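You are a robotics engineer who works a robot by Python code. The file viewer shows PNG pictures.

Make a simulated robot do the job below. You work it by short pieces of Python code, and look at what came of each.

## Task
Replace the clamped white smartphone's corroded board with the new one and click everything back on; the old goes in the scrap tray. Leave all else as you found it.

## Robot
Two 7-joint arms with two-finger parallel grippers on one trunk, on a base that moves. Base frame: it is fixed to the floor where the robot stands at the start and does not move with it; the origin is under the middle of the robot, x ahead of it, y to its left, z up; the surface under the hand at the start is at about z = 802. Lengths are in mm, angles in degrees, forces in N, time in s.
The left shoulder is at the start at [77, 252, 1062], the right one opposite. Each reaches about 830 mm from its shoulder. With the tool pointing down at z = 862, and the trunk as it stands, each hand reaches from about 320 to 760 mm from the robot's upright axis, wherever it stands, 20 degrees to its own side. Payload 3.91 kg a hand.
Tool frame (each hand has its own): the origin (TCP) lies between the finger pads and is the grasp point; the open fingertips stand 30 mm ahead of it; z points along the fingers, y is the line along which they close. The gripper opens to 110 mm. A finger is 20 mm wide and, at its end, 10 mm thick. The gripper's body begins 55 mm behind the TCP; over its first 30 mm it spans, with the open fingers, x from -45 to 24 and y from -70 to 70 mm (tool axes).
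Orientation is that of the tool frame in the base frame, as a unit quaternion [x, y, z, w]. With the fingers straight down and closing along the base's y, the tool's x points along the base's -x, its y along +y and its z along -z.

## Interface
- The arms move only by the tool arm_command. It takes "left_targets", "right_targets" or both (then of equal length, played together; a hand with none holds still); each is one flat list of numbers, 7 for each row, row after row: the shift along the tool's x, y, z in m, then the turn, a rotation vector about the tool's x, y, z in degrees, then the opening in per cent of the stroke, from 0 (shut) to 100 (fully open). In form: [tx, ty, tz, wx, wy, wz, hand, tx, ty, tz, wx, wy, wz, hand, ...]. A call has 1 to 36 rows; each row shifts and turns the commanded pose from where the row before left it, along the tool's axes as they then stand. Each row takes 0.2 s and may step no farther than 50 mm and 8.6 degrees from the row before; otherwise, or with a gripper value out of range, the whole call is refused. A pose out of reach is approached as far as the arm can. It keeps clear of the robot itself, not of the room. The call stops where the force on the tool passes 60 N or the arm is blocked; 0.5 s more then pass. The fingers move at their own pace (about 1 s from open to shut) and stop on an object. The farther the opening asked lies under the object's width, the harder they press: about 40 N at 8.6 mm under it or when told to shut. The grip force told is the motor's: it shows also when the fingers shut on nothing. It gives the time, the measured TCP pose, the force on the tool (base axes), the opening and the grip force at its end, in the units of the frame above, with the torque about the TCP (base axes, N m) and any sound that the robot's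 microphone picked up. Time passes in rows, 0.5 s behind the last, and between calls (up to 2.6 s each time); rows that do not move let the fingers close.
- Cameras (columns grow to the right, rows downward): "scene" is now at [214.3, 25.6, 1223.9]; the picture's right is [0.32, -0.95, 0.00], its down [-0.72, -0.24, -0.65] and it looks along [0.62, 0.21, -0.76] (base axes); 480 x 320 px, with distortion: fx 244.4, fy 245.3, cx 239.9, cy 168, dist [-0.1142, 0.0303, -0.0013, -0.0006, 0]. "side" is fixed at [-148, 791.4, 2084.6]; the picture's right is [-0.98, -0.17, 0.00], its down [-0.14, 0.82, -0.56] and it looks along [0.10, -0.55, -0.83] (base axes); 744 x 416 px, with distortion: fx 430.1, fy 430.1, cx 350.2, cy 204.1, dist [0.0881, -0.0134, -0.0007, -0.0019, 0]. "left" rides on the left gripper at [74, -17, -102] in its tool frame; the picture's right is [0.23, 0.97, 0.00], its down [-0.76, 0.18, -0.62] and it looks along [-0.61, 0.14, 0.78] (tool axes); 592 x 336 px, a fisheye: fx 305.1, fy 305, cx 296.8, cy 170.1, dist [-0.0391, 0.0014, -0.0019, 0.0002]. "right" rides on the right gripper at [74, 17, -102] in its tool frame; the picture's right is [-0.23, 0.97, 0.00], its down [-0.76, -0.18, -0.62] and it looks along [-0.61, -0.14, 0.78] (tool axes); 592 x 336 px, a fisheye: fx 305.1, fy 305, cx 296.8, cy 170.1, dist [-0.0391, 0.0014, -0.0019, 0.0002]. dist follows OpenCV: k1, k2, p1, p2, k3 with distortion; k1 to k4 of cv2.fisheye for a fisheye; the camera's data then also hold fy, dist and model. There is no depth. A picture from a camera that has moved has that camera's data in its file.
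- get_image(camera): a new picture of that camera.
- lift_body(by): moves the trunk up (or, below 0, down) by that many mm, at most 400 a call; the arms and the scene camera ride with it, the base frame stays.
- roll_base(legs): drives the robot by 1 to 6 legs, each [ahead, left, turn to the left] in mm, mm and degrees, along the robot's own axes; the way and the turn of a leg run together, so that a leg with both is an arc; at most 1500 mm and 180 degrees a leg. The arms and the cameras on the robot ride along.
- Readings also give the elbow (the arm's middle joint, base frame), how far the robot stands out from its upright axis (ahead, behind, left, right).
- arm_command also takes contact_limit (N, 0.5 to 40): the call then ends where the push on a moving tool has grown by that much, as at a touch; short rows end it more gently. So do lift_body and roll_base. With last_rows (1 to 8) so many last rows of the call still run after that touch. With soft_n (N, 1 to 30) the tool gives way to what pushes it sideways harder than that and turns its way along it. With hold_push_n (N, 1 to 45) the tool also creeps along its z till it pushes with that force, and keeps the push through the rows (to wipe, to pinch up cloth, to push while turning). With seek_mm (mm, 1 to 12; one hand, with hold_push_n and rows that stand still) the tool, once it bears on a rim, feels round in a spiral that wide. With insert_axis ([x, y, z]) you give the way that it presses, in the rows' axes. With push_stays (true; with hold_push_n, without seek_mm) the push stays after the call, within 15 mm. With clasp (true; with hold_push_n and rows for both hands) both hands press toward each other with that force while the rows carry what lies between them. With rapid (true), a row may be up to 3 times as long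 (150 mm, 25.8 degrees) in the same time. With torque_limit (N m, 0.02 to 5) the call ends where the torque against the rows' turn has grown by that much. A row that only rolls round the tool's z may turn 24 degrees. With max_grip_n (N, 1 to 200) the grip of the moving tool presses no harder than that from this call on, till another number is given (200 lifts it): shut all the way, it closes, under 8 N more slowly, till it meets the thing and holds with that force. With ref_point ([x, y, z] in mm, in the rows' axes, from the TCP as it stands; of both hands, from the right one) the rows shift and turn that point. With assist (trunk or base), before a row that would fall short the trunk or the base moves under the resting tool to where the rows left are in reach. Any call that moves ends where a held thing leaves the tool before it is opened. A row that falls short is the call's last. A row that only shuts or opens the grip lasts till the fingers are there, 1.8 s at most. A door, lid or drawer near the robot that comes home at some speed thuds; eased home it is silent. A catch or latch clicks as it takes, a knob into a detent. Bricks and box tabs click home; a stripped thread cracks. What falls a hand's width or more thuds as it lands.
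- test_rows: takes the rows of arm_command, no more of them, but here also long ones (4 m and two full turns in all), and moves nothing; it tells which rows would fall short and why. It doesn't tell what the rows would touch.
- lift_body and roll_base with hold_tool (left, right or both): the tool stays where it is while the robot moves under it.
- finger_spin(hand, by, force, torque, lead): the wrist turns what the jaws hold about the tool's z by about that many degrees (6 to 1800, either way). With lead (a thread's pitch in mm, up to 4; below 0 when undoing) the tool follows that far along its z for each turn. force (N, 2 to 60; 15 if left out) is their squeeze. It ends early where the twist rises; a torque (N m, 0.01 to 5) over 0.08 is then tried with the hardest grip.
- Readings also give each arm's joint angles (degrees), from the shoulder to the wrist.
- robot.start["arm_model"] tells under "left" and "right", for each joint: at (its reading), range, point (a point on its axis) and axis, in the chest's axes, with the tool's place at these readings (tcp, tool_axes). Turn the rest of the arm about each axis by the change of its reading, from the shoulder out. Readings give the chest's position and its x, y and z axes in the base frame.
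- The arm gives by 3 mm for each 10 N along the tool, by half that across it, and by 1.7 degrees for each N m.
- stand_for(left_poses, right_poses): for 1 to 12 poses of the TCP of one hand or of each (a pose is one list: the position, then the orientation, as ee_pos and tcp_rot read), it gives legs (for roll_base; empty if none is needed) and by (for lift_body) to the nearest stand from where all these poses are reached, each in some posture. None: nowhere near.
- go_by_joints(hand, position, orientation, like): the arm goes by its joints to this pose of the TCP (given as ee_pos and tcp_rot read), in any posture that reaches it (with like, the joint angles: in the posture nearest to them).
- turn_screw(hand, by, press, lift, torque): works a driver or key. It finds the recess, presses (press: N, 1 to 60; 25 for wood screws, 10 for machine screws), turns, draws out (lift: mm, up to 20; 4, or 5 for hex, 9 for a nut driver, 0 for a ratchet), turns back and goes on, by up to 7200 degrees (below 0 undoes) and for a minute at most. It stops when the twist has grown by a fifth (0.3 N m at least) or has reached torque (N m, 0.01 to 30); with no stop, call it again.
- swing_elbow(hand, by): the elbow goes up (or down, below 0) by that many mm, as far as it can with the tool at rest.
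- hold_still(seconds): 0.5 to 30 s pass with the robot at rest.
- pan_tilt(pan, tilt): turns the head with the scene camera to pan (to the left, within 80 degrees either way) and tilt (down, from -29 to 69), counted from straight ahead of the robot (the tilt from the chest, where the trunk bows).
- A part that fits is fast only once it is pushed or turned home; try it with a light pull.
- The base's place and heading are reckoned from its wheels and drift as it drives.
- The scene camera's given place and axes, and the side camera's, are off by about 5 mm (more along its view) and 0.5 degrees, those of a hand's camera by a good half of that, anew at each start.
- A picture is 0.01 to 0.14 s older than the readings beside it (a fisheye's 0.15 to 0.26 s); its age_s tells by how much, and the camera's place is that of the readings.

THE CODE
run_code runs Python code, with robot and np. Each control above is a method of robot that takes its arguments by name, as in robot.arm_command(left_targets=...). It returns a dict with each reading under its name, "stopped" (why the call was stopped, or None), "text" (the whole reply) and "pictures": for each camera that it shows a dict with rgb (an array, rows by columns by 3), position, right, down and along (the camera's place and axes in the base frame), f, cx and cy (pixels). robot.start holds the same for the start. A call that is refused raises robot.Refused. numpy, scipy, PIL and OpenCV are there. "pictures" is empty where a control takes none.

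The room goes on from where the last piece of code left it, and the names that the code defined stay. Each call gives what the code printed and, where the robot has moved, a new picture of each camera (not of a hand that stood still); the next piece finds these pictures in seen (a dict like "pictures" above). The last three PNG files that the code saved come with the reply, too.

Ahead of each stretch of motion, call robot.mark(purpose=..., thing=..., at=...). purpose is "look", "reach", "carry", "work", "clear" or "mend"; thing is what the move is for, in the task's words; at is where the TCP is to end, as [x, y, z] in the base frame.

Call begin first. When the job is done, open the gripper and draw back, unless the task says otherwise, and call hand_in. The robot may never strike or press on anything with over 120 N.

Request:
begin()

```text
The code runs in /workdir/runs/start0.
t: 0.0
left_ee_pos: [424.4, 375.5, 1061.4]
left_tcp_rot: [-0.001, 1.0, 0.0, 0.0]
left_wrist_force: [0.2, 0.0, 0.2]
left_ft_torque: [0.02, -0.01, 0.04]
left_width: 110.1
left_grip_force: 0.0
left_joint angles: [14.4, 120.9, 33.8, 110.6, 121.9, -90.9, 34.8]
left_elbow: [154.6, 530.2, 1232.3]
right_ee_pos: [483.0, -77.4, 1013.1]
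right_tcp_rot: [0.0, 1.0, 0.0, 0.002]
right_wrist_force: [0.4, -0.2, 0.8]
right_ft_torque: [-0.01, -0.03, 0.01]
right_width: 109.9
right_grip_force: 0.1
right_joint angles: [121.6, 20.5, -64.4, 98.5, -86.7, 115.2, -101.4]
right_elbow: [400.1, -342.7, 1074.0]
trunk travel left (down, up): [-325.0, 189.0]
robot x, y, heading: [4.1, -2.1, 0.0]
stands out: [527.0, 311.0, 609.0, 414.0]
chest position: [59.9, -0.7, 1072.2]
chest axes: [[0.8457, 0.0, -0.5337], [0.0, 1.0, 0.0], [0.5337, 0.0, 0.8457]]
head pan, tilt: [18.7, 49.5]
at 0 s; pictures: scene, right, left, side
```

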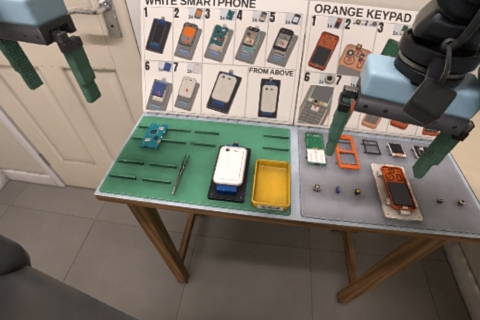

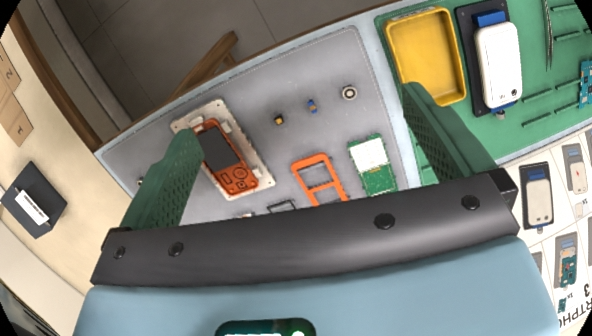

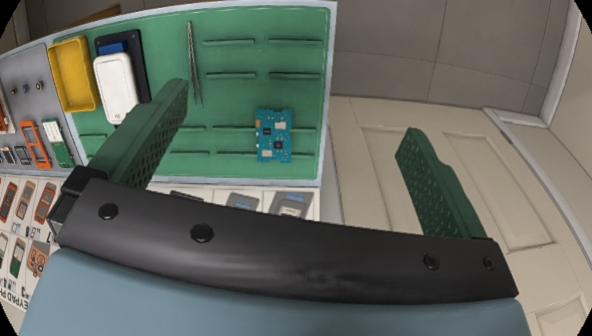

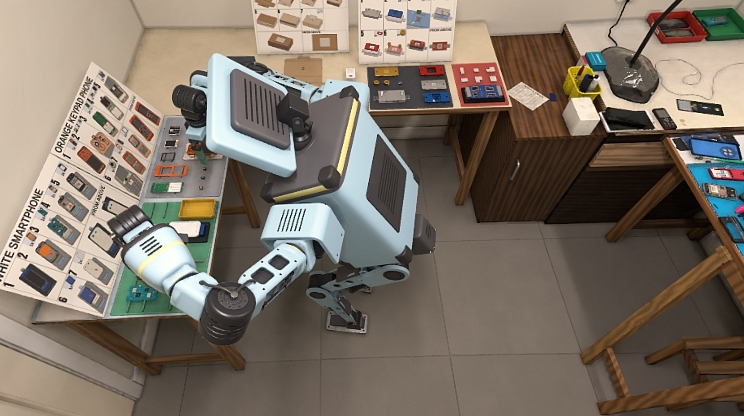

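```python
import numpy as np, cv2
from PIL import Image
print(robot.start.keys())
P=robot.start['pictures']
for k,v in P.items():
    print(k,{a:(b if a!='rgb' else b.shape) for a,b in v.items()})
def crop(p,box,s,name):
    im=Image.fromarray(p['rgb']).crop(box)
    im=im.resize((int(im.width*s),int(im.height*s)),Image.LANCZOS); im.save(name)
crop(P['scene'],(130,0,310,130),7,'a.png')
crop(P['scene'],(90,110,310,220),6,'b.png')
crop(P['side'],(0,50,240,330),4,'c.png')
print(robot.start['arm_model'])
print([m for m in dir(robot) if not m.startswith('_')])
```

```text
dict_keys(['stopped', 'text', 't', 'left_ee_pos', 'left_tcp_rot', 'left_wrist_force', 'left_ft_torque', 'left_width', 'left_grip_force', 'left_joint angles', 'left_elbow', 'right_ee_pos', 'right_tcp_rot', 'right_wrist_force', 'right_ft_torque', 'right_width', 'right_grip_force', 'right_joint angles', 'right_elbow', 'trunk travel left (down, up)', 'robot x, y, heading', 'stands out', 'chest position', 'chest axes', 'head pan, tilt', 'pictures', 'arm_model'])
scene {'position': array([ 214.3,   25.6, 1223.9]), 'right': array([ 0.3211, -0.9471,  0.    ]), 'down': array([-0.7197, -0.244 , -0.65  ]), 'along': array([ 0.6156,  0.2087, -0.7599]), 'f': 244.4, 'cx': 239.9, 'cy': 168.0, 'fy': 245.3, 'dist': array([-0.1142,  0.0303, -0.0013, -0.0006,  0.    ]), 'model': 'radial', 'age_s': 0.043, 'rgb': (320, 480, 3)}
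right {'position': array([ 410.3,  -60.3, 1116.7]), 'right': array([ 2.278e-01,  9.737e-01, -7.000e-04]), 'down': array([ 0.7611, -0.1776,  0.6238]), 'along': array([ 0.6073, -0.1426, -0.7816]), 'f': 305.1, 'cx': 296.8, 'cy': 170.1, 'fy': 305.0, 'dist': array([-0.0391,  0.0014, -0.0019,  0.0002]), 'model': 'fisheye', 'age_s': 0.237, 'rgb': (336, 592, 3)}
left {'position': array([ 351.3,  357.3, 1162.6]), 'right': array([-2.287e-01,  9.735e-01, -2.000e-04]), 'down': array([0.7608, 0.1789, 0.6238]), 'along': array([ 0.6073,  0.1425, -0.7816]), 'f': 305.1, 'cx': 296.8, 'cy': 170.1, 'fy': 305.0, 'dist': array([-0.0391,  0.0014, -0.0019,  0.0002]), 'model': 'fisheye', 'age_s': 0.184, 'rgb': (336, 592, 3)}
side {'position': array([-148. ,  791.4, 2084.6]), 'right': array([-0.9848, -0.1738,  0.    ]), 'down': array([-0.144 ,  0.8158, -0.5601]), 'along': array([ 0.0973, -0.5516, -0.8284]), 'f': 430.1, 'cx': 350.2, 'cy': 204.1, 'fy': 430.1, 'dist': array([ 0.0881, -0.0134, -0.0007, -0.0019,  0.    ]), 'model': 'radial', 'age_s': 0.025, 'rgb': (416, 744, 3)}
{'left': {'at': [14.42, 120.91, 33.84, 110.65, 121.88, -90.86, 34.81], 'range': [[-66.0, 170.0], [-23.0, 147.0], [-147.0, 147.0], [2.0, 144.0], [-164.0, 164.0], [-115.0, 115.0], [-172.0, 172.0]], 'point': [[20.0, 182.0, 0.0], [20.0, 252.0, 0.0], [7.2, 337.7, 49.7], [-2.0, 529.0, 185.7], [69.1, 494.0, 251.1], [212.5, 374.8, 345.3], [241.9, 374.8, 298.8]], 'axis': [[0.0, -1.0, 0.0], [0.9685, 0.0, 0.2491], [0.1279, -0.858, -0.4975], [0.7169, 0.4266, -0.5514], [-0.6865, 0.5702, -0.4512], [-0.4822, -0.8214, -0.3046], [-0.534, 0.0, 0.8455]], 'slides': [False, False, False, False, False, False, False], 'tcp': [314.0, 374.8, 184.7], 'tool_axes': [[-0.8455, -0.0007, -0.534], [-0.0006, 1.0, -0.0003], [0.534, 0.0, -0.8455]]}, 'right': {'at':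 [121.57, 20.47, -64.41, 98.55, -86.74, 115.16, -101.36], 'range': [[-66.0, 170.0], [-23.0, 147.0], [-147.0, 147.0], [2.0, 144.0], [-164.0, 164.0], [-115.0, 115.0], [-172.0, 172.0]], 'point': [[20.0, -182.0, 0.0], [20.0, -252.0, 0.0], [99.7, -286.9, 49.0], [286.9, -343.1, 179.2], [303.3, -262.4, 240.8], [287.3, -77.0, 335.7], [316.7, -77.0, 289.2]], 'axis': [[0.0, -1.0, 0.0], [0.5235, 0.0, -0.852], [0.7982, -0.3498, 0.4905], [-0.6009, -0.4046, 0.6893], [-0.0765, 0.8875, 0.4543], [-0.8285, 0.197, -0.5242], [0.5346, -0.0004, -0.8451]], 'slides': [False, False, False, False, False, False, False], 'tcp': [388.9, -77.1, 175.2], 'tool_axes': [[-0.8451, 0.0001, -0.5346], [0.0003, 1.0, -0.0003], [0.5346, -0.0004, -0.8451]]}}
['Refused', 'start']
at 0 s; pictures: a.png, b.png, c.png
```

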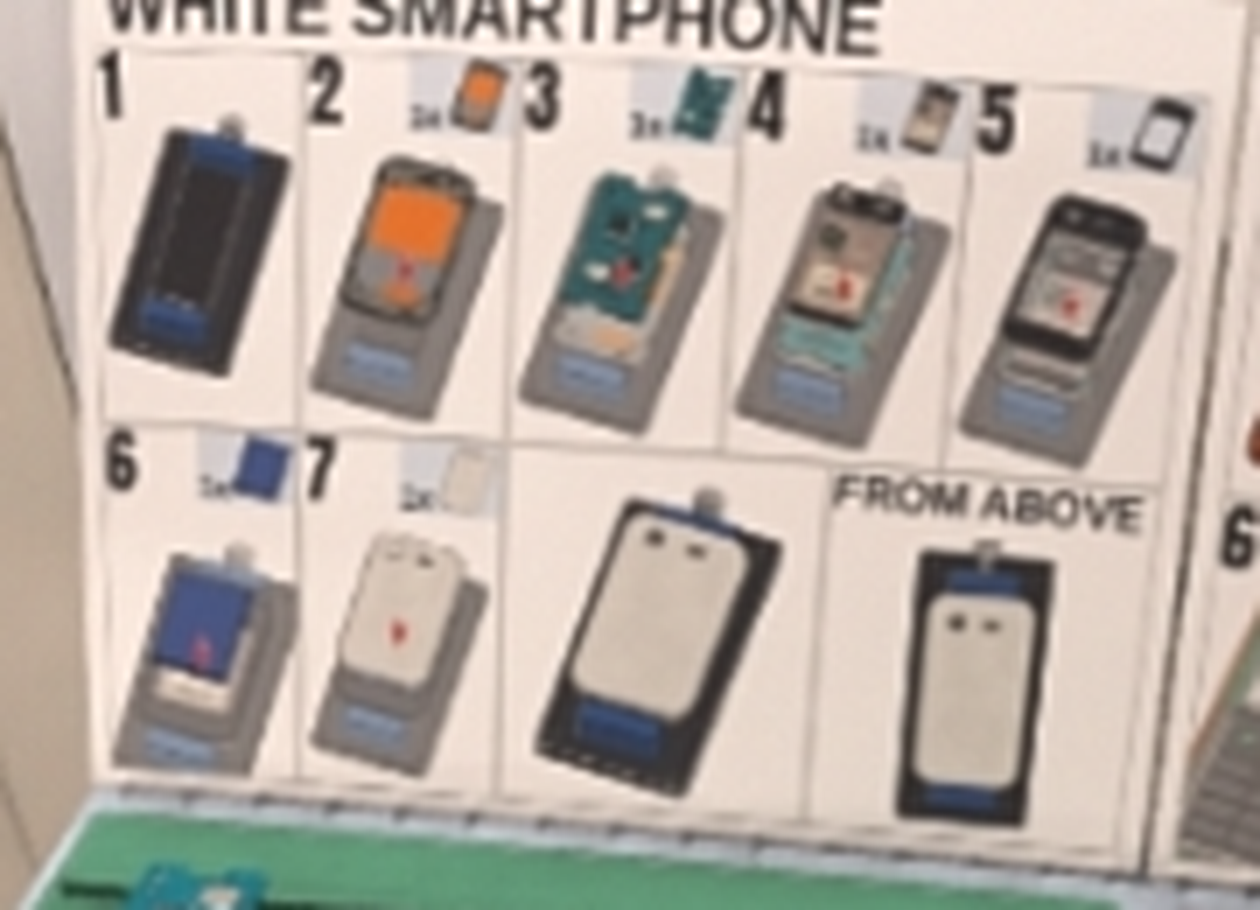

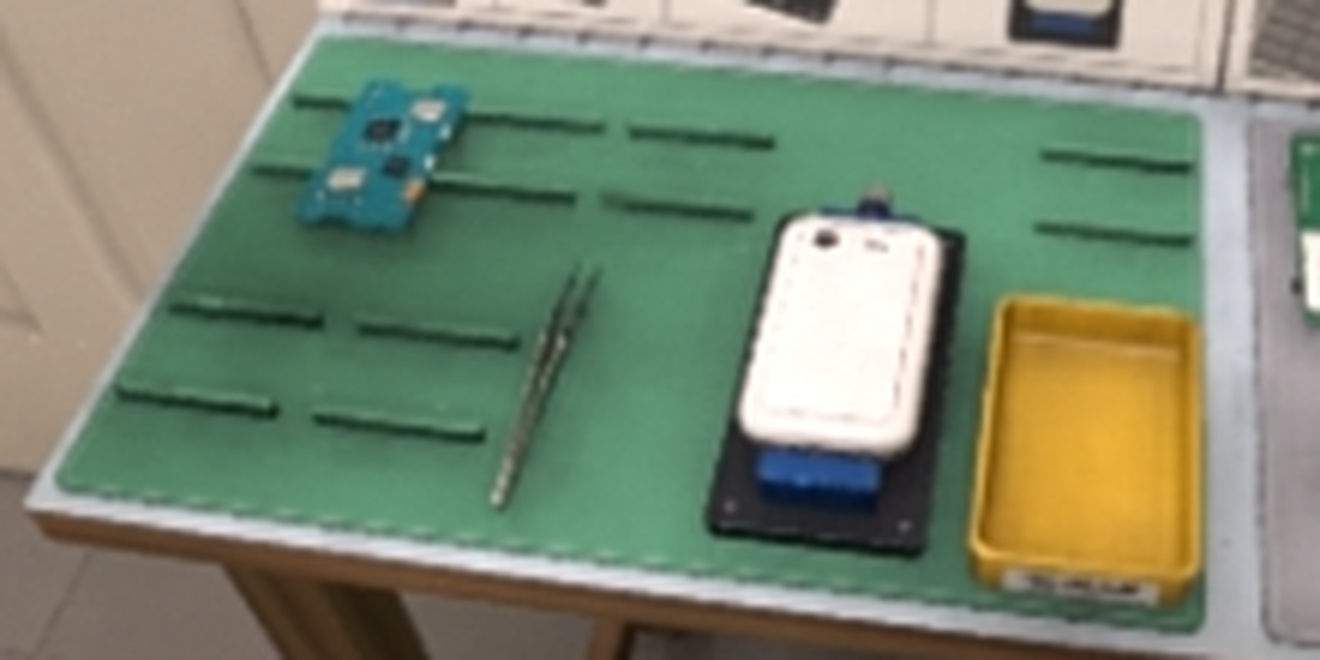

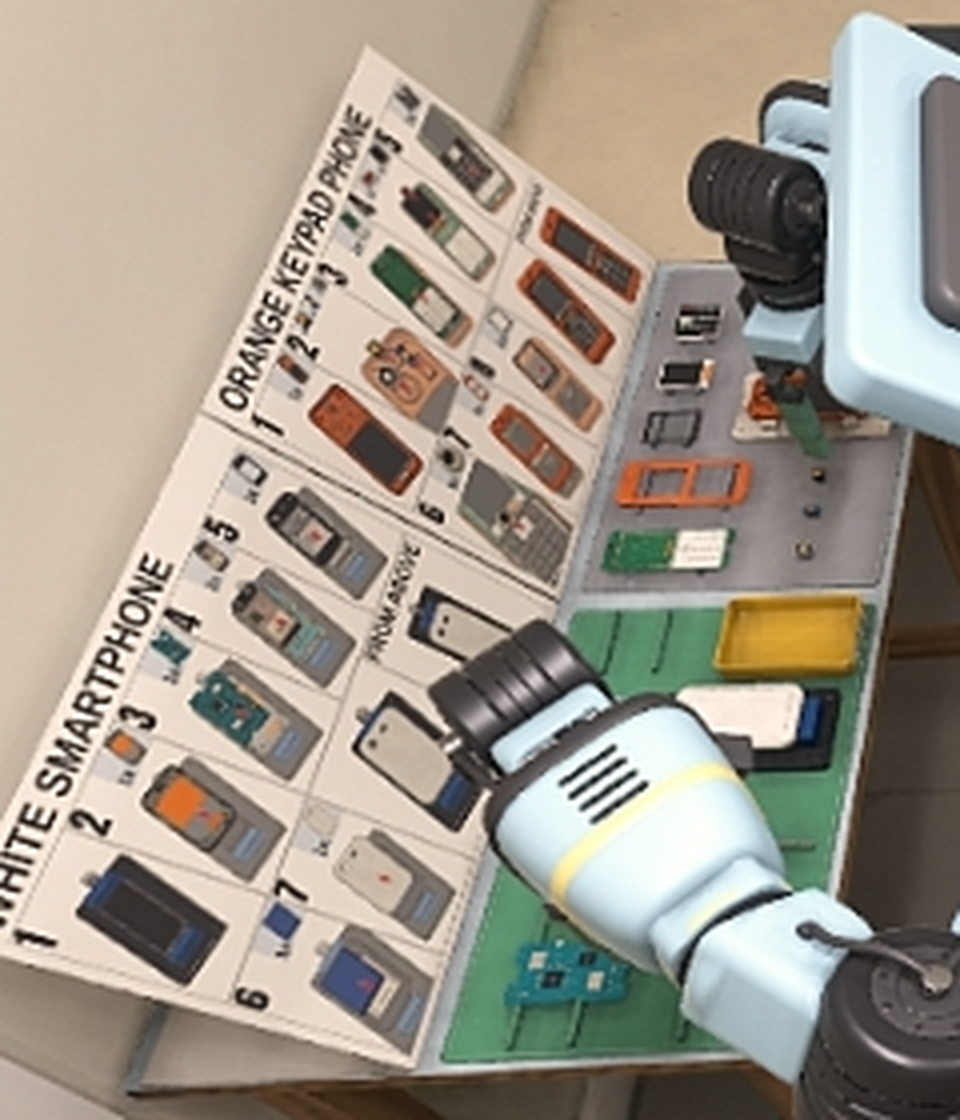

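```python
from scipy.spatial.transform import Rotation as Rot
def camR(p): return np.array([p['right'],p['down'],p['along']],float)
def proj(p,X):
    X=np.asarray(X,float); sh=X.shape[:-1]
    c=(X.reshape(-1,3)-p['position'])@camR(p).T
    d=np.asarray(p['dist'],float)
    if p['model']=='fisheye':
        r=np.hypot(c[:,0],c[:,1]); th=np.arctan2(r,c[:,2])
        td=th*(1+d[0]*th**2+d[1]*th**4+d[2]*th**6+d[3]*th**8)
        s=td/np.maximum(r,1e-9); x=c[:,0]*s; y=c[:,1]*s
    else:
        a=c[:,0]/c[:,2]; b=c[:,1]/c[:,2]; r2=a*a+b*b
        k=1+d[0]*r2+d[1]*r2**2+d[4]*r2**3
        x=a*k+2*d[2]*a*b+d[3]*(r2+2*a*a); y=b*k+d[2]*(r2+2*b*b)+2*d[3]*a*b
    return np.stack([x*p['f']+p['cx'],y*p['fy']+p['cy']],-1).reshape(sh+(2,))
def ray(p,uv):
    uv=np.asarray(uv,float).reshape(-1,1,2)
    K=np.array([[p['f'],0,p['cx']],[0,p['fy'],p['cy']],[0,0,1]])
    d=np.asarray(p['dist'],float)
    n=(cv2.fisheye.undistortPoints(uv,K,d) if p['model']=='fisheye' else cv2.undistortPoints(uv,K,d)).reshape(-1,2)
    v=np.c_[n,np.ones(len(n))]@camR(p)
    return v/np.linalg.norm(v,axis=1,keepdims=True)
def onz(p,uv,z):
    v=ray(p,uv); t=(z-p['position'][2])/v[:,2]
    return p['position']+v*t[:,None]
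def tri(obs):
    A=np.zeros((3,3));b=np.zeros(3)
    for p,uv in obs:
        v=ray(p,uv)[0]; M=np.eye(3)-np.outer(v,v); A+=M; b+=M@p['position']
    X=np.linalg.solve(A,b)
    return X,[np.round(proj(p,X)-uv,1) for p,uv in obs]
def top(p,z,xr,yr,s,name=None,grid=10,lab=50):
    xs=np.arange(xr[1],xr[0],-1/s); ys=np.arange(yr[1],yr[0],-1/s)
    X=np.stack(np.broadcast_arrays(xs[:,None],ys[None,:],z),-1)
    uv=proj(p,X).astype(np.float32)
    im=cv2.remap(p['rgb'],uv[...,0],uv[...,1],cv2.INTER_CUBIC)
    im=np.ascontiguousarray(im)
    if grid:
        for x in np.arange(np.ceil(xr[0]/grid)*grid,xr[1],grid):
            r=int(round((xr[1]-x)*s)); L=x%lab==0
            cv2.line(im,(0,r),(14 if L else 6,r),(255,0,0),1)
            if L: cv2.putText(im,str(int(x)),(16,r+4),0,0.45,(255,0,0),1)
        for y in np.arange(np.ceil(yr[0]/grid)*grid,yr[1],grid):
            c=int(round((yr[1]-y)*s)); L=y%lab==0
            cv2.line(im,(c,0),(c,14 if L else 6),(255,0,0),1)
            if L: cv2.putText(im,str(int(y)),(c-12,28),0,0.45,(255,0,0),1)
    if name: Image.fromarray(im).save(name)
    return im
top(P['scene'],804,(380,720),(-40,480),2.5,'a.png')
top(P['left'],804,(380,720),(-40,480),2.5,'b.png')
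top(P['right'],804,(380,720),(-40,480),2.5,'c.png')
```

```text
at 0 s; pictures: a.png, b.png, c.png
```

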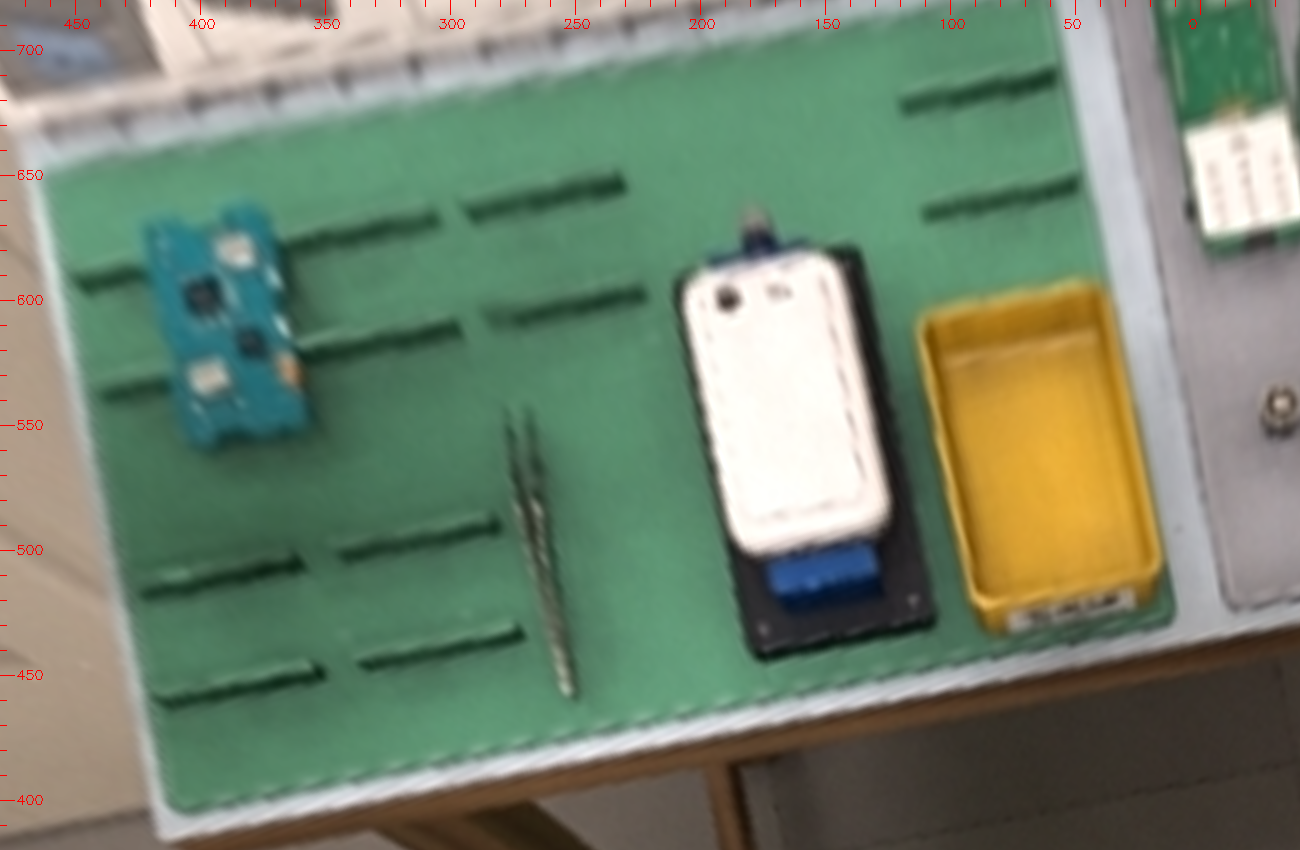

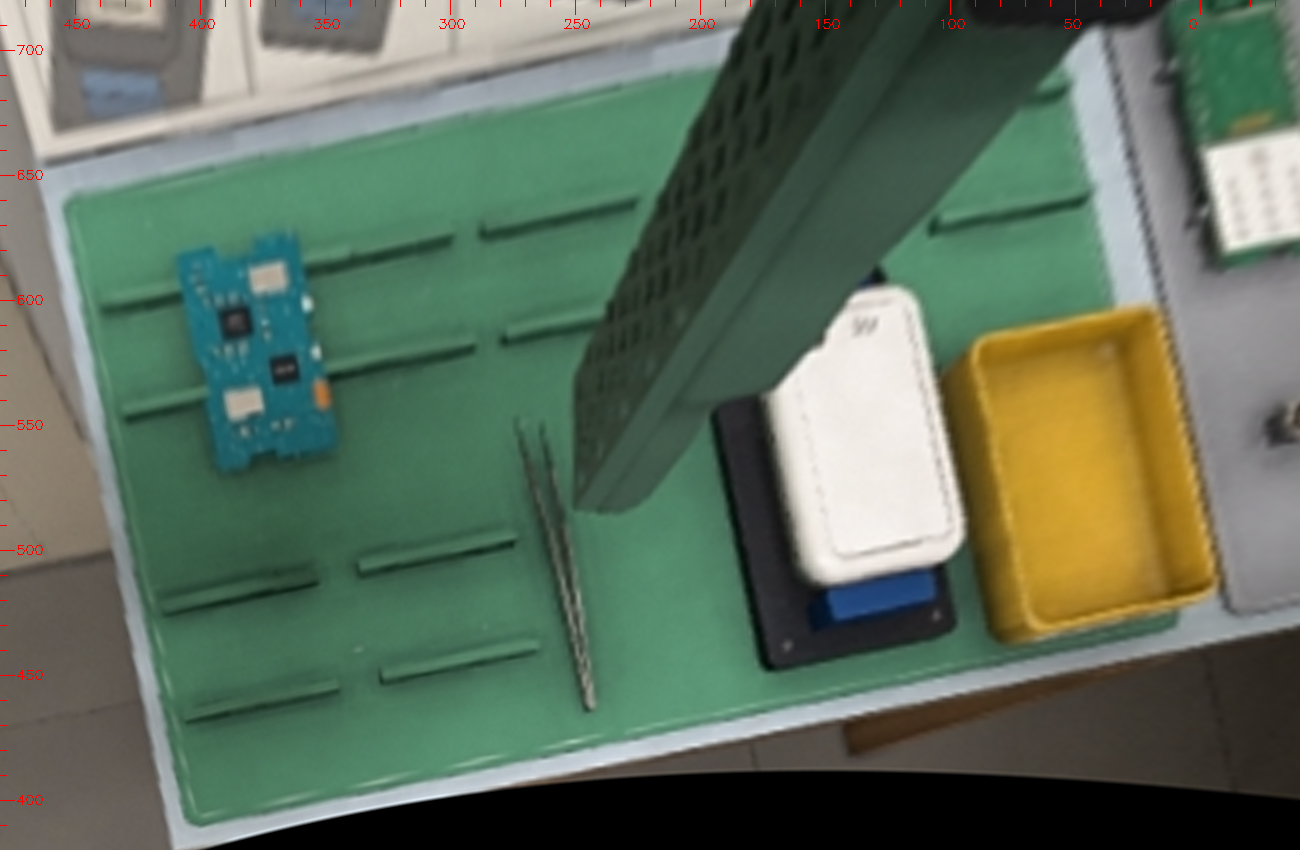

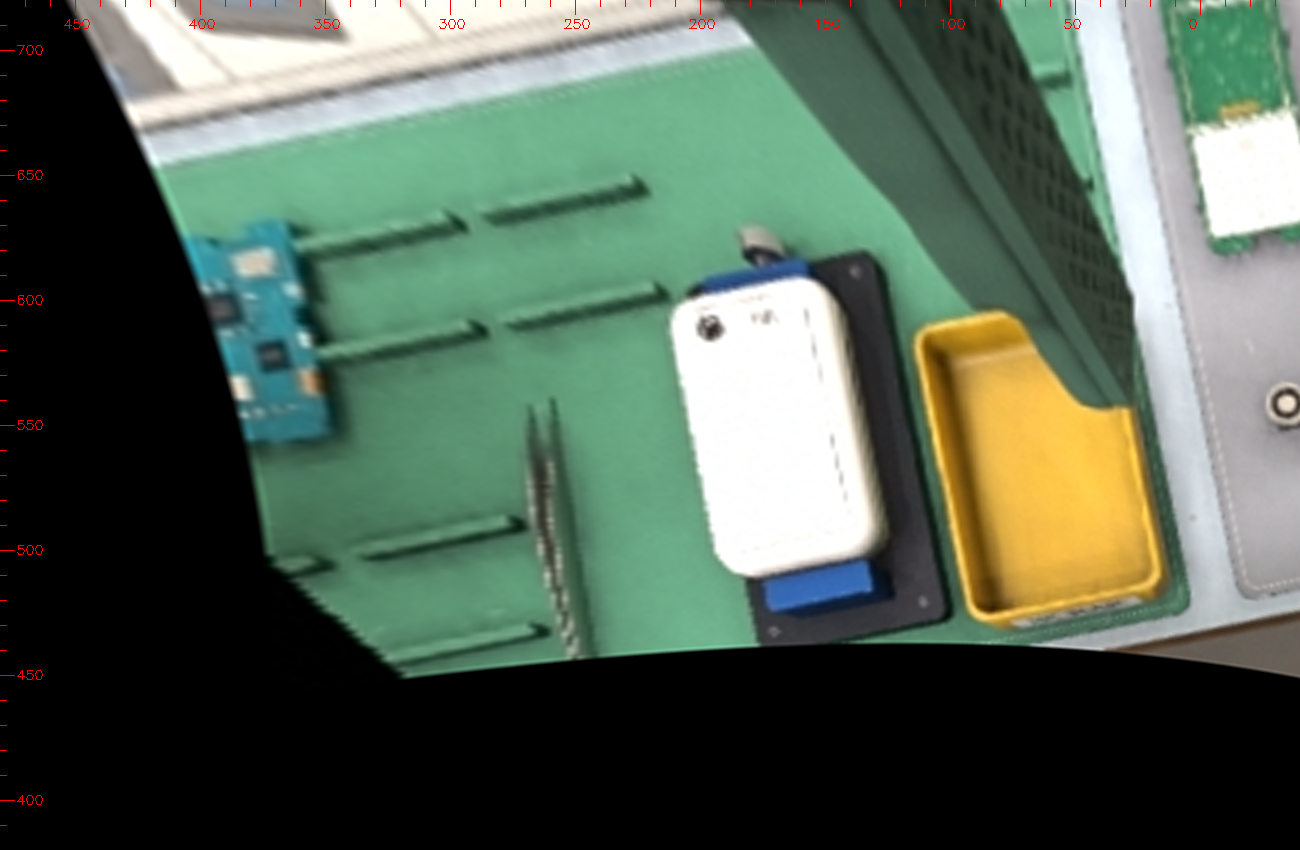

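```python
def fromtop(p,z,xr,yr,s,c,r):
    return proj(p,np.array([xr[1]-r/s,yr[1]-c/s,z]))
ft=lambda k,c,r: (P[k],fromtop(P[k],804,(380,720),(-40,480),2.5,c,r))
print('lens',tri([ft('scene',727,297),ft('right',709,326)]))
print('spk',tri([ft('scene',778,292),ft('right',764,318),ft('left',864,326)]))
print('screwL',tri([ft('scene',765,628),ft('right',774,632),ft('left',787,645)]))
print('screwR',tri([ft('scene',913,600),ft('right',923,601),ft('left',936,615)]))
print('chip',tri([ft('scene',251,343),ft('right',272,355),ft('left',284,369)]))
print('can',tri([ft('scene',236,250),ft('right',254,262),ft('left',268,277)]))
crop(P['right'],(440,0,560,135),8,'a.png')
crop(P['left'],(70,15,190,135),8,'b.png')
crop(P['left'],(190,90,340,180),8,'c.png')
```

```text
lens (array([577.84281271, 178.9683512 , 827.25222979]), [array([0.2, 0.7]), array([0.8, 1. ])])
spk (array([572.64115331, 154.04666124, 834.91761114]), [array([1.5, 1. ]), array([ 1.9, -1.8]), array([0.5, 2.2])])
screwL (array([463.79775085, 168.78791869, 809.56079221]), [array([1.2, 1.1]), array([ 1.5, -1.8]), array([0.3, 2.6])])
screwR (array([475.57641368, 110.23101441, 809.49053697]), [array([1.4, 0.8]), array([ 1.6, -2.4]), array([0.4, 2.3])])
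chip (array([573.36222107, 367.72583685, 809.90316084]), [array([1.4, 1.7]), array([ 1.6, -0.9]), array([0.5, 3. ])])
can (array([609.81459449, 373.95044743, 809.9695393 ]), [array([1.3, 1.5]), array([ 1.4, -0.9]), array([0.4, 2.9])])
at 0 s; pictures: a.png, b.png, c.png
```

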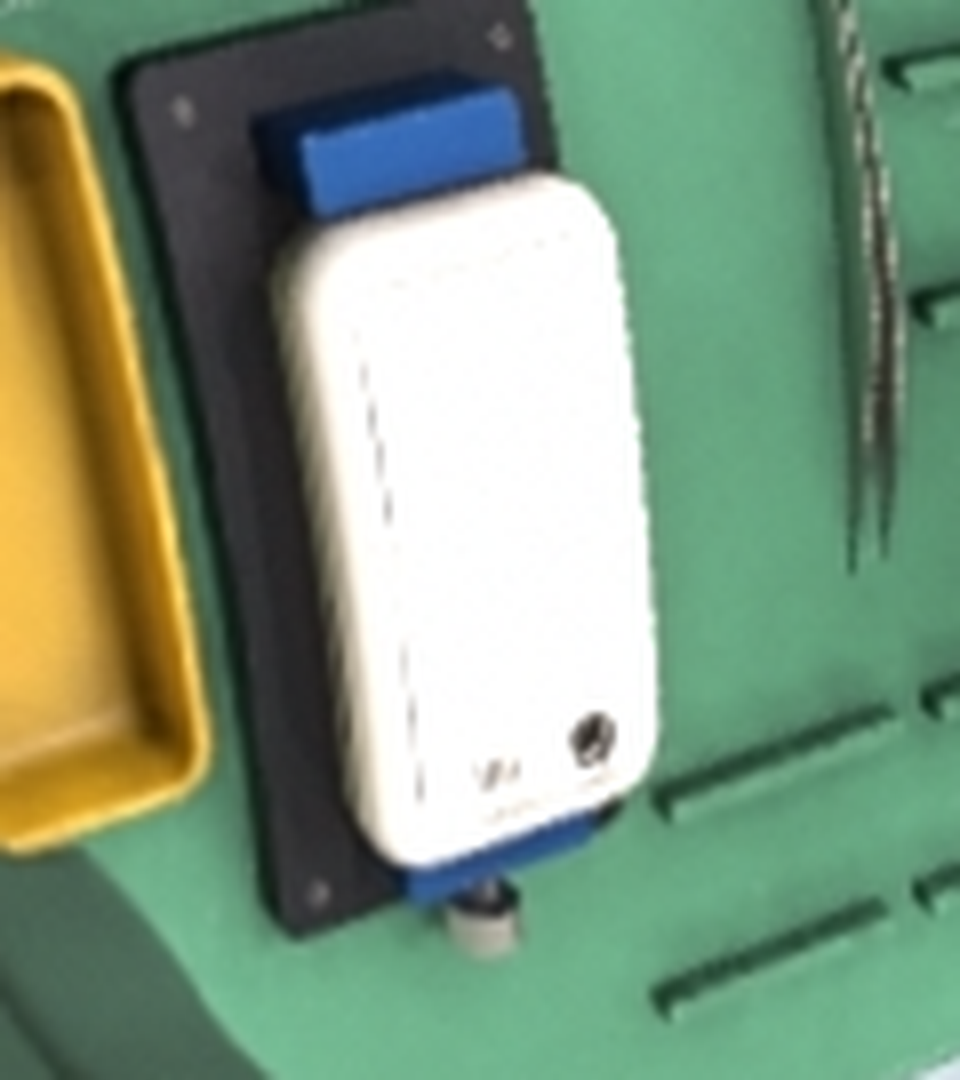

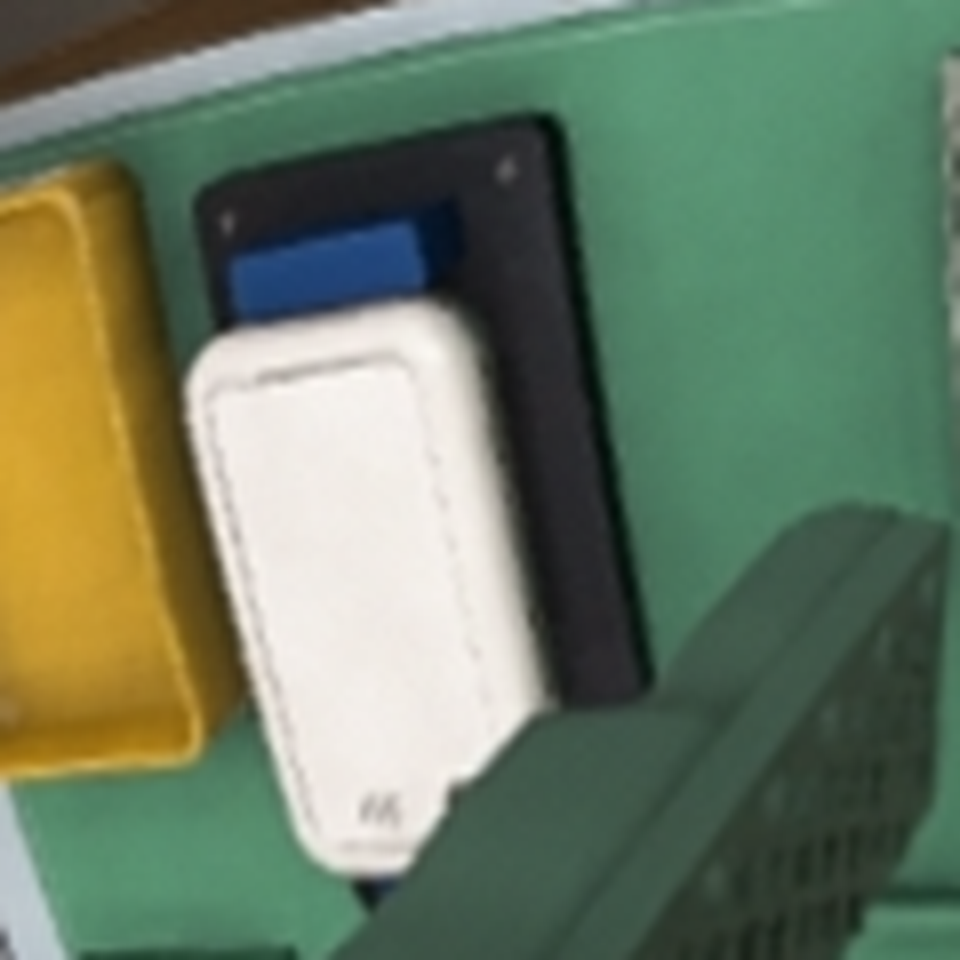

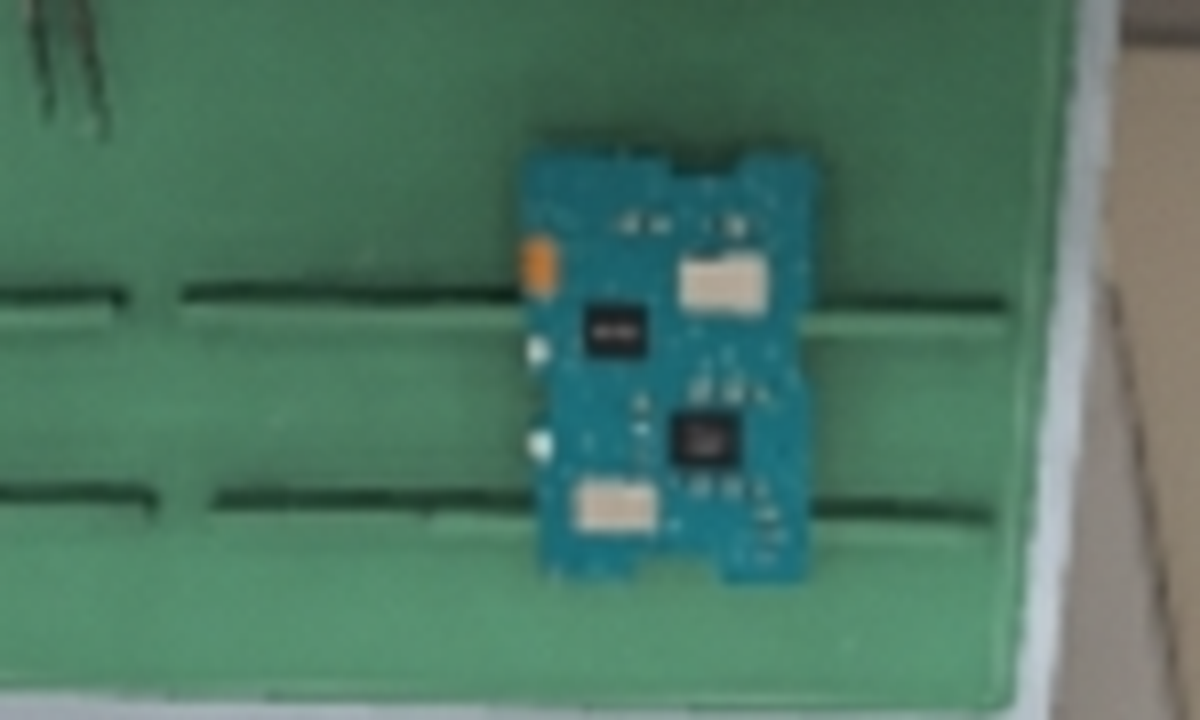

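```python
S={'last':robot.start}
LOG=[]
def Rdown(yaw):
    return Rot.from_euler('z',yaw,degrees=True)*Rot.from_quat([0,1,0,0])
def pose(h='left',r=None):
    r=r or S['last']
    return np.array(r[h+'_ee_pos'],float),Rot.from_quat(r[h+'_tcp_rot'])
def mkrows(p0,R0,pts):
    rows=[]
    for p,R,g in pts:
        rows+=list(R0.inv().apply(np.asarray(p)-p0)/1000)+list((R0.inv()*R).as_rotvec(degrees=True))+[float(g)]
        p0,R0=np.asarray(p,float),R
    return [float(x) for x in rows]
def line(p0,R0,g0,p1,R1,g1,n,ease=True):
    out=[];rv=(R0.inv()*R1).as_rotvec()
    for i in range(1,n+1):
        t=i/n; s=(0.5*t+0.5*(3*t*t-2*t**3)) if ease else t
        out.append((np.asarray(p0)+(np.asarray(p1)-p0)*s,R0*Rot.from_rotvec(rv*s),g0+(g1-g0)*min(1,t*1.5)))
    return out
def show(r,h='left'):
    p,R=pose(h,r); M=R.as_matrix()
    print('t',r['t'],'pos',p,'yaw %.2f'%np.degrees(np.arctan2(-M[1,0],-M[0,0])),'zaxis',np.round(M[:,2],4),'F',r[h+'_wrist_force'],'T',r[h+'_ft_torque'],'w',r[h+'_width'],'gf',r[h+'_grip_force'],'stop',r['stopped'])
    ex=[l for l in r['text'].split('\n') if not any(l.startswith(k) for k in ('t:','left_','right_','trunk','robot x','stands','chest','head'))]
    if ex: print('  ',ex)
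def cmd(rows,h='left',**kw):
    r=robot.arm_command(**{h+'_targets':rows},**kw); S['last']=r; LOG.append(r); show(r,h); return r
def pct(w): return w/110*100
p0,R0=pose()
YAW=11.3
pts=line(p0,R0,100,np.array([530,153,945.]),Rdown(YAW),pct(84),9)
rows=mkrows(p0,R0,pts)
t=robot.test_rows(left_targets=rows+mkrows(pts[-1][0],pts[-1][1],[(np.array([533,151,850.]),Rdown(YAW),70)]))
print(t['text'])
```

```text
every row is in reach
at 0 s; pictures: scene, side
```

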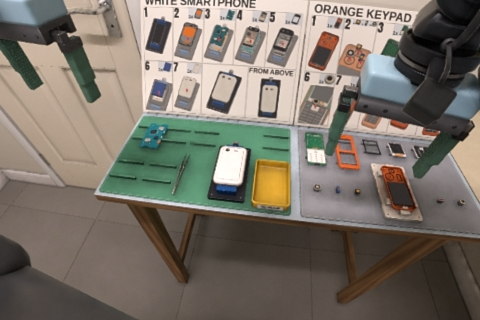

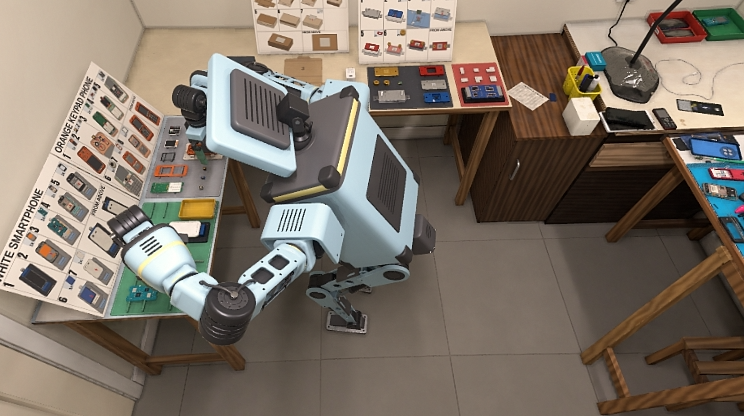

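```python
robot.mark(purpose='reach',thing='back cover of the white smartphone',at=[533,151,858])
r=cmd(rows)
V={'L0':P['left'],'R0':P['right'],'S0':P['scene']}
V['L1']=robot.get_image(camera='left')['pictures']['left']
top(V['L1'],832,(440,640),(60,250),5,'a.png')
```

```text
t 2.3 pos [530.1 152.  945.3] yaw 11.14 zaxis [ 0.0016  0.0042 -1.    ] F [-0.5, 0.0, -0.2] T [0.03, 0.0, -0.01] w 84.4 gf 0.1 stop None
   ["left joints allow a turn about the tool's z of: [240.0, -90.0]"]
at 2 s; pictures: scene, left, side, a.png
```

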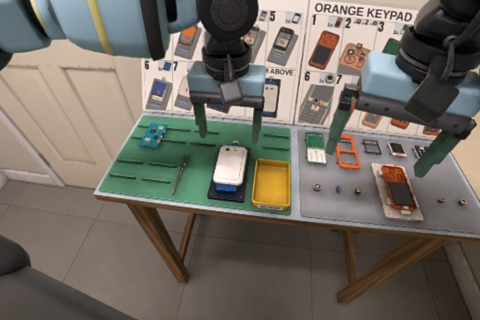

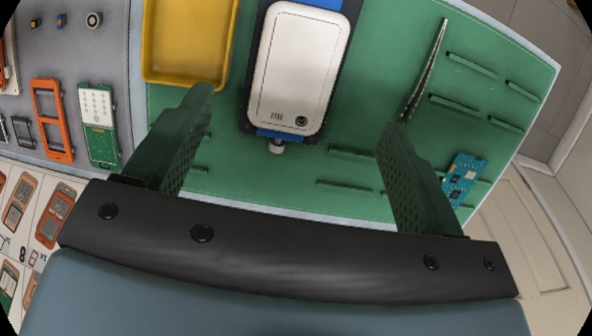

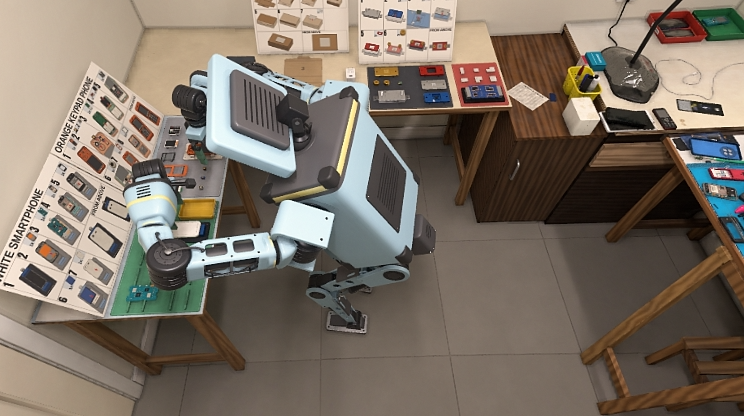

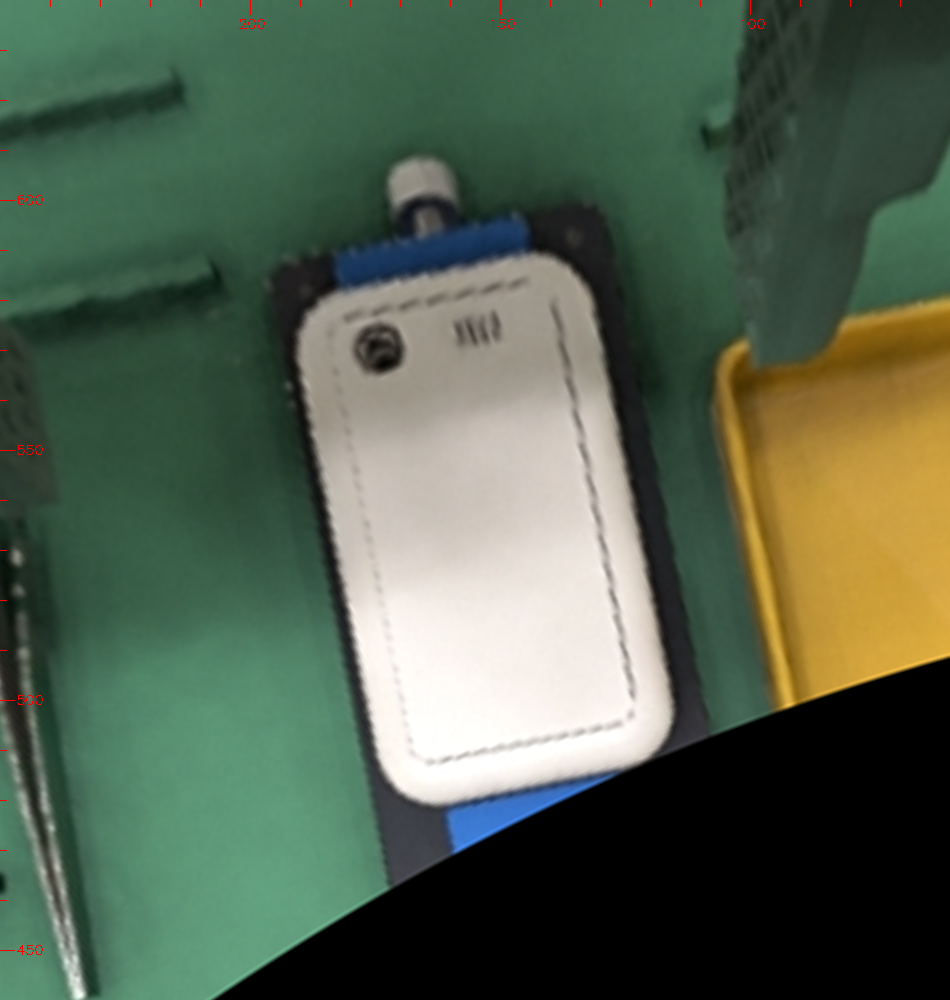

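```python
def snap(name,h='left'):
    r=robot.get_image(camera=h); p=dict(r['pictures'][h])
    rr=r if h+'_ee_pos' in r else S['last']
    p['tp'],p['tR']=pose(h,rr); p['w']=rr[h+'_width']; V[name]=p; return p
V['L0']=dict(V['L0']); V['L0']['tp'],V['L0']['tR']=pose('left',robot.start); V['L0']['w']=110.1
V['L1']=dict(V['L1']); V['L1']['tp'],V['L1']['tR']=pose('left'); V['L1']['w']=84.4
def goto(p1,yaw=None,w=None,n=None,h='left',R1=None,step=30,**kw):
    p0,R0=pose(h); g0=S.get('g',pct(S['last'][h+'_width'])); g1=g0 if w is None else pct(w)
    R1=R1 if R1 is not None else Rdown(YAW if yaw is None else yaw)
    n=n or max(2,int(np.ceil(np.linalg.norm(np.asarray(p1)-p0)/step)))
    S['g']=g1
    return cmd(mkrows(p0,R0,line(p0,R0,g0,np.asarray(p1,float),R1,g1,n)),h,**kw)
YAW=11.0
S['g']=pct(84)
goto([534,153,888],w=78,n=3)
p=snap('L2')
print(robot.get_image(camera='left').keys())
top(p,832,(460,620),(80,230),6,'a.png')
crop(p,(150,0,450,220),4,'b.png')
for k in ['L0','L1','L2']:
    q=V[k]; print(q['tR'].inv().apply(q['position']-q['tp']), q['tR'].inv().apply(camR(q)).round(4).tolist())
```

```text
t 3.3 pos [533.9 152.6 889.6] yaw 11.14 zaxis [-0.0036 -0.0044 -1.    ] F [-0.1, -0.5, -0.1] T [-0.05, 0.01, -0.01] w 77.9 gf 0.0 stop None
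   ["left joints allow a turn about the tool's z of: [240.0, -90.0]"]
dict_keys(['stopped', 'text', 'taken', 'pictures'])
[  73.13625376  -18.05376375 -101.2       ] [[0.2268, 0.974, 0.0002], [-0.7612, 0.1774, -0.6238], [-0.6076, 0.1413, 0.7816]]
[  72.7616762   -16.84335832 -100.83793808] [[0.2279, 0.9737, 0.0002], [-0.7616, 0.1785, -0.623], [-0.6067, 0.1417, 0.7822]]
[ 72.20112703 -17.00898541 -99.0249043 ] [[0.2244, 0.9745, 0.0001], [-0.7616, 0.1755, -0.6239], [-0.608, 0.14, 0.7816]]
at 3 s; pictures: scene, left, side, a.png, b.png
```

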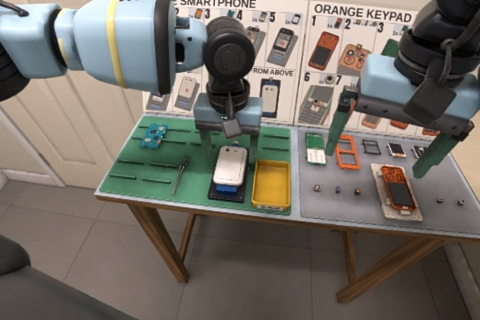

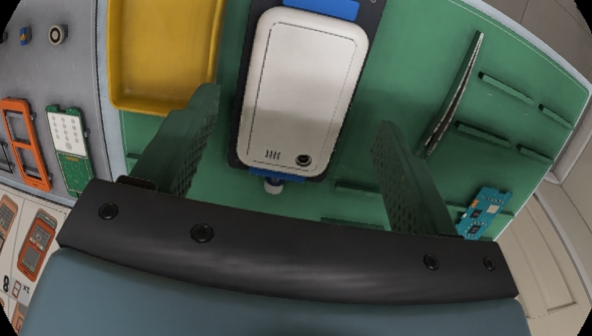

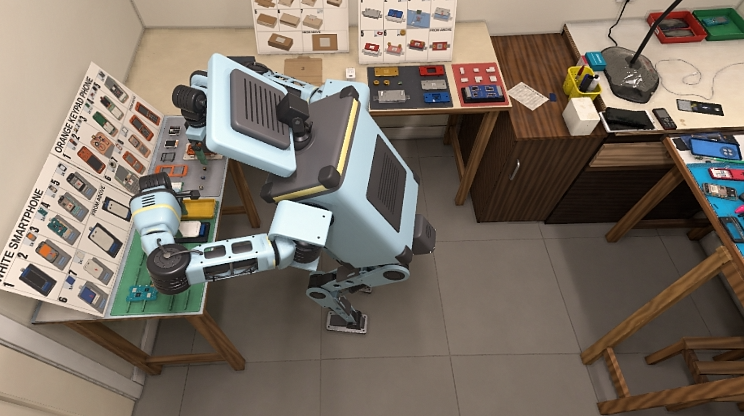

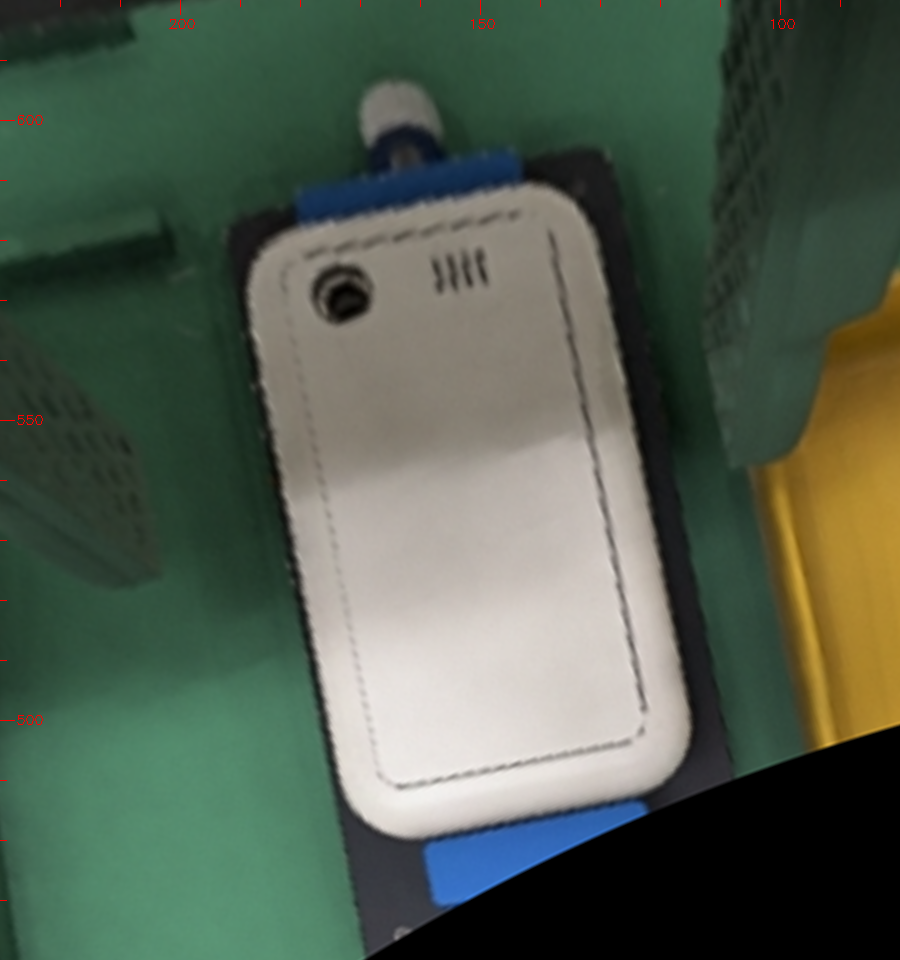

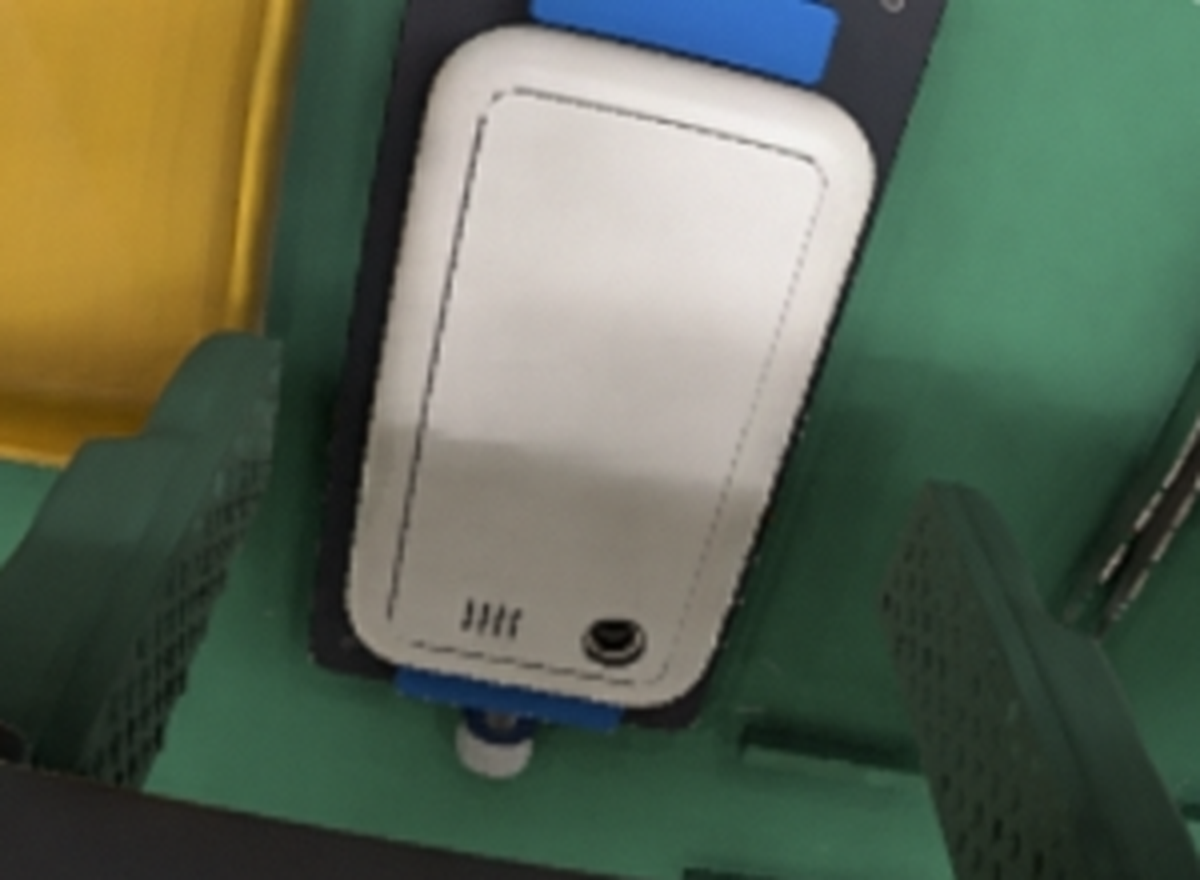

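```python
for i in range(3):
    r=robot.get_image(camera='left'); q=r['pictures']['left']; print(r['text'], r['taken'], q['position'],q['along'],q['right'])
q=LOG[-1]['pictures']['left']; print(q['position'],q['along'],q['right'])
print(LOG[-1]['text'])
q=seen['left']; print(q['position'],q['along'],q['right'])
print(V['L2']['position'])
for r in LOG:
    q=r['pictures']['left']; tp,tR=pose('left',r); print(tR.inv().apply(q['position']-tp),tR.inv().apply(camR(q)).round(4).tolist())
q=P['right']; tp,tR=pose('right',robot.start); print(tR.inv().apply(q['position']-tp),tR.inv().apply(camR(q)).round(4).tolist())
```

```text
taken  [466.7 122.4 989. ] [ 0.5667  0.2514 -0.7847] [-0.4084  0.9128 -0.0026]
taken  [466.7 122.4 989. ] [ 0.5667  0.2514 -0.7847] [-0.4084  0.9128 -0.0026]
taken  [466.7 122.4 989. ] [ 0.5667  0.2514 -0.7847] [-0.4084  0.9128 -0.0026]
Traceback (most recent call last):
  File "code7", line 4, in <module>
    q=LOG[-1]['pictures']['left']; print(q['position'],q['along'],q['right'])
      ~~~~~~~~~~~~~~~~~~~^^^^^^^^
KeyError: 'left'
at 3 s; pictures: none, as the robot has not moved
```

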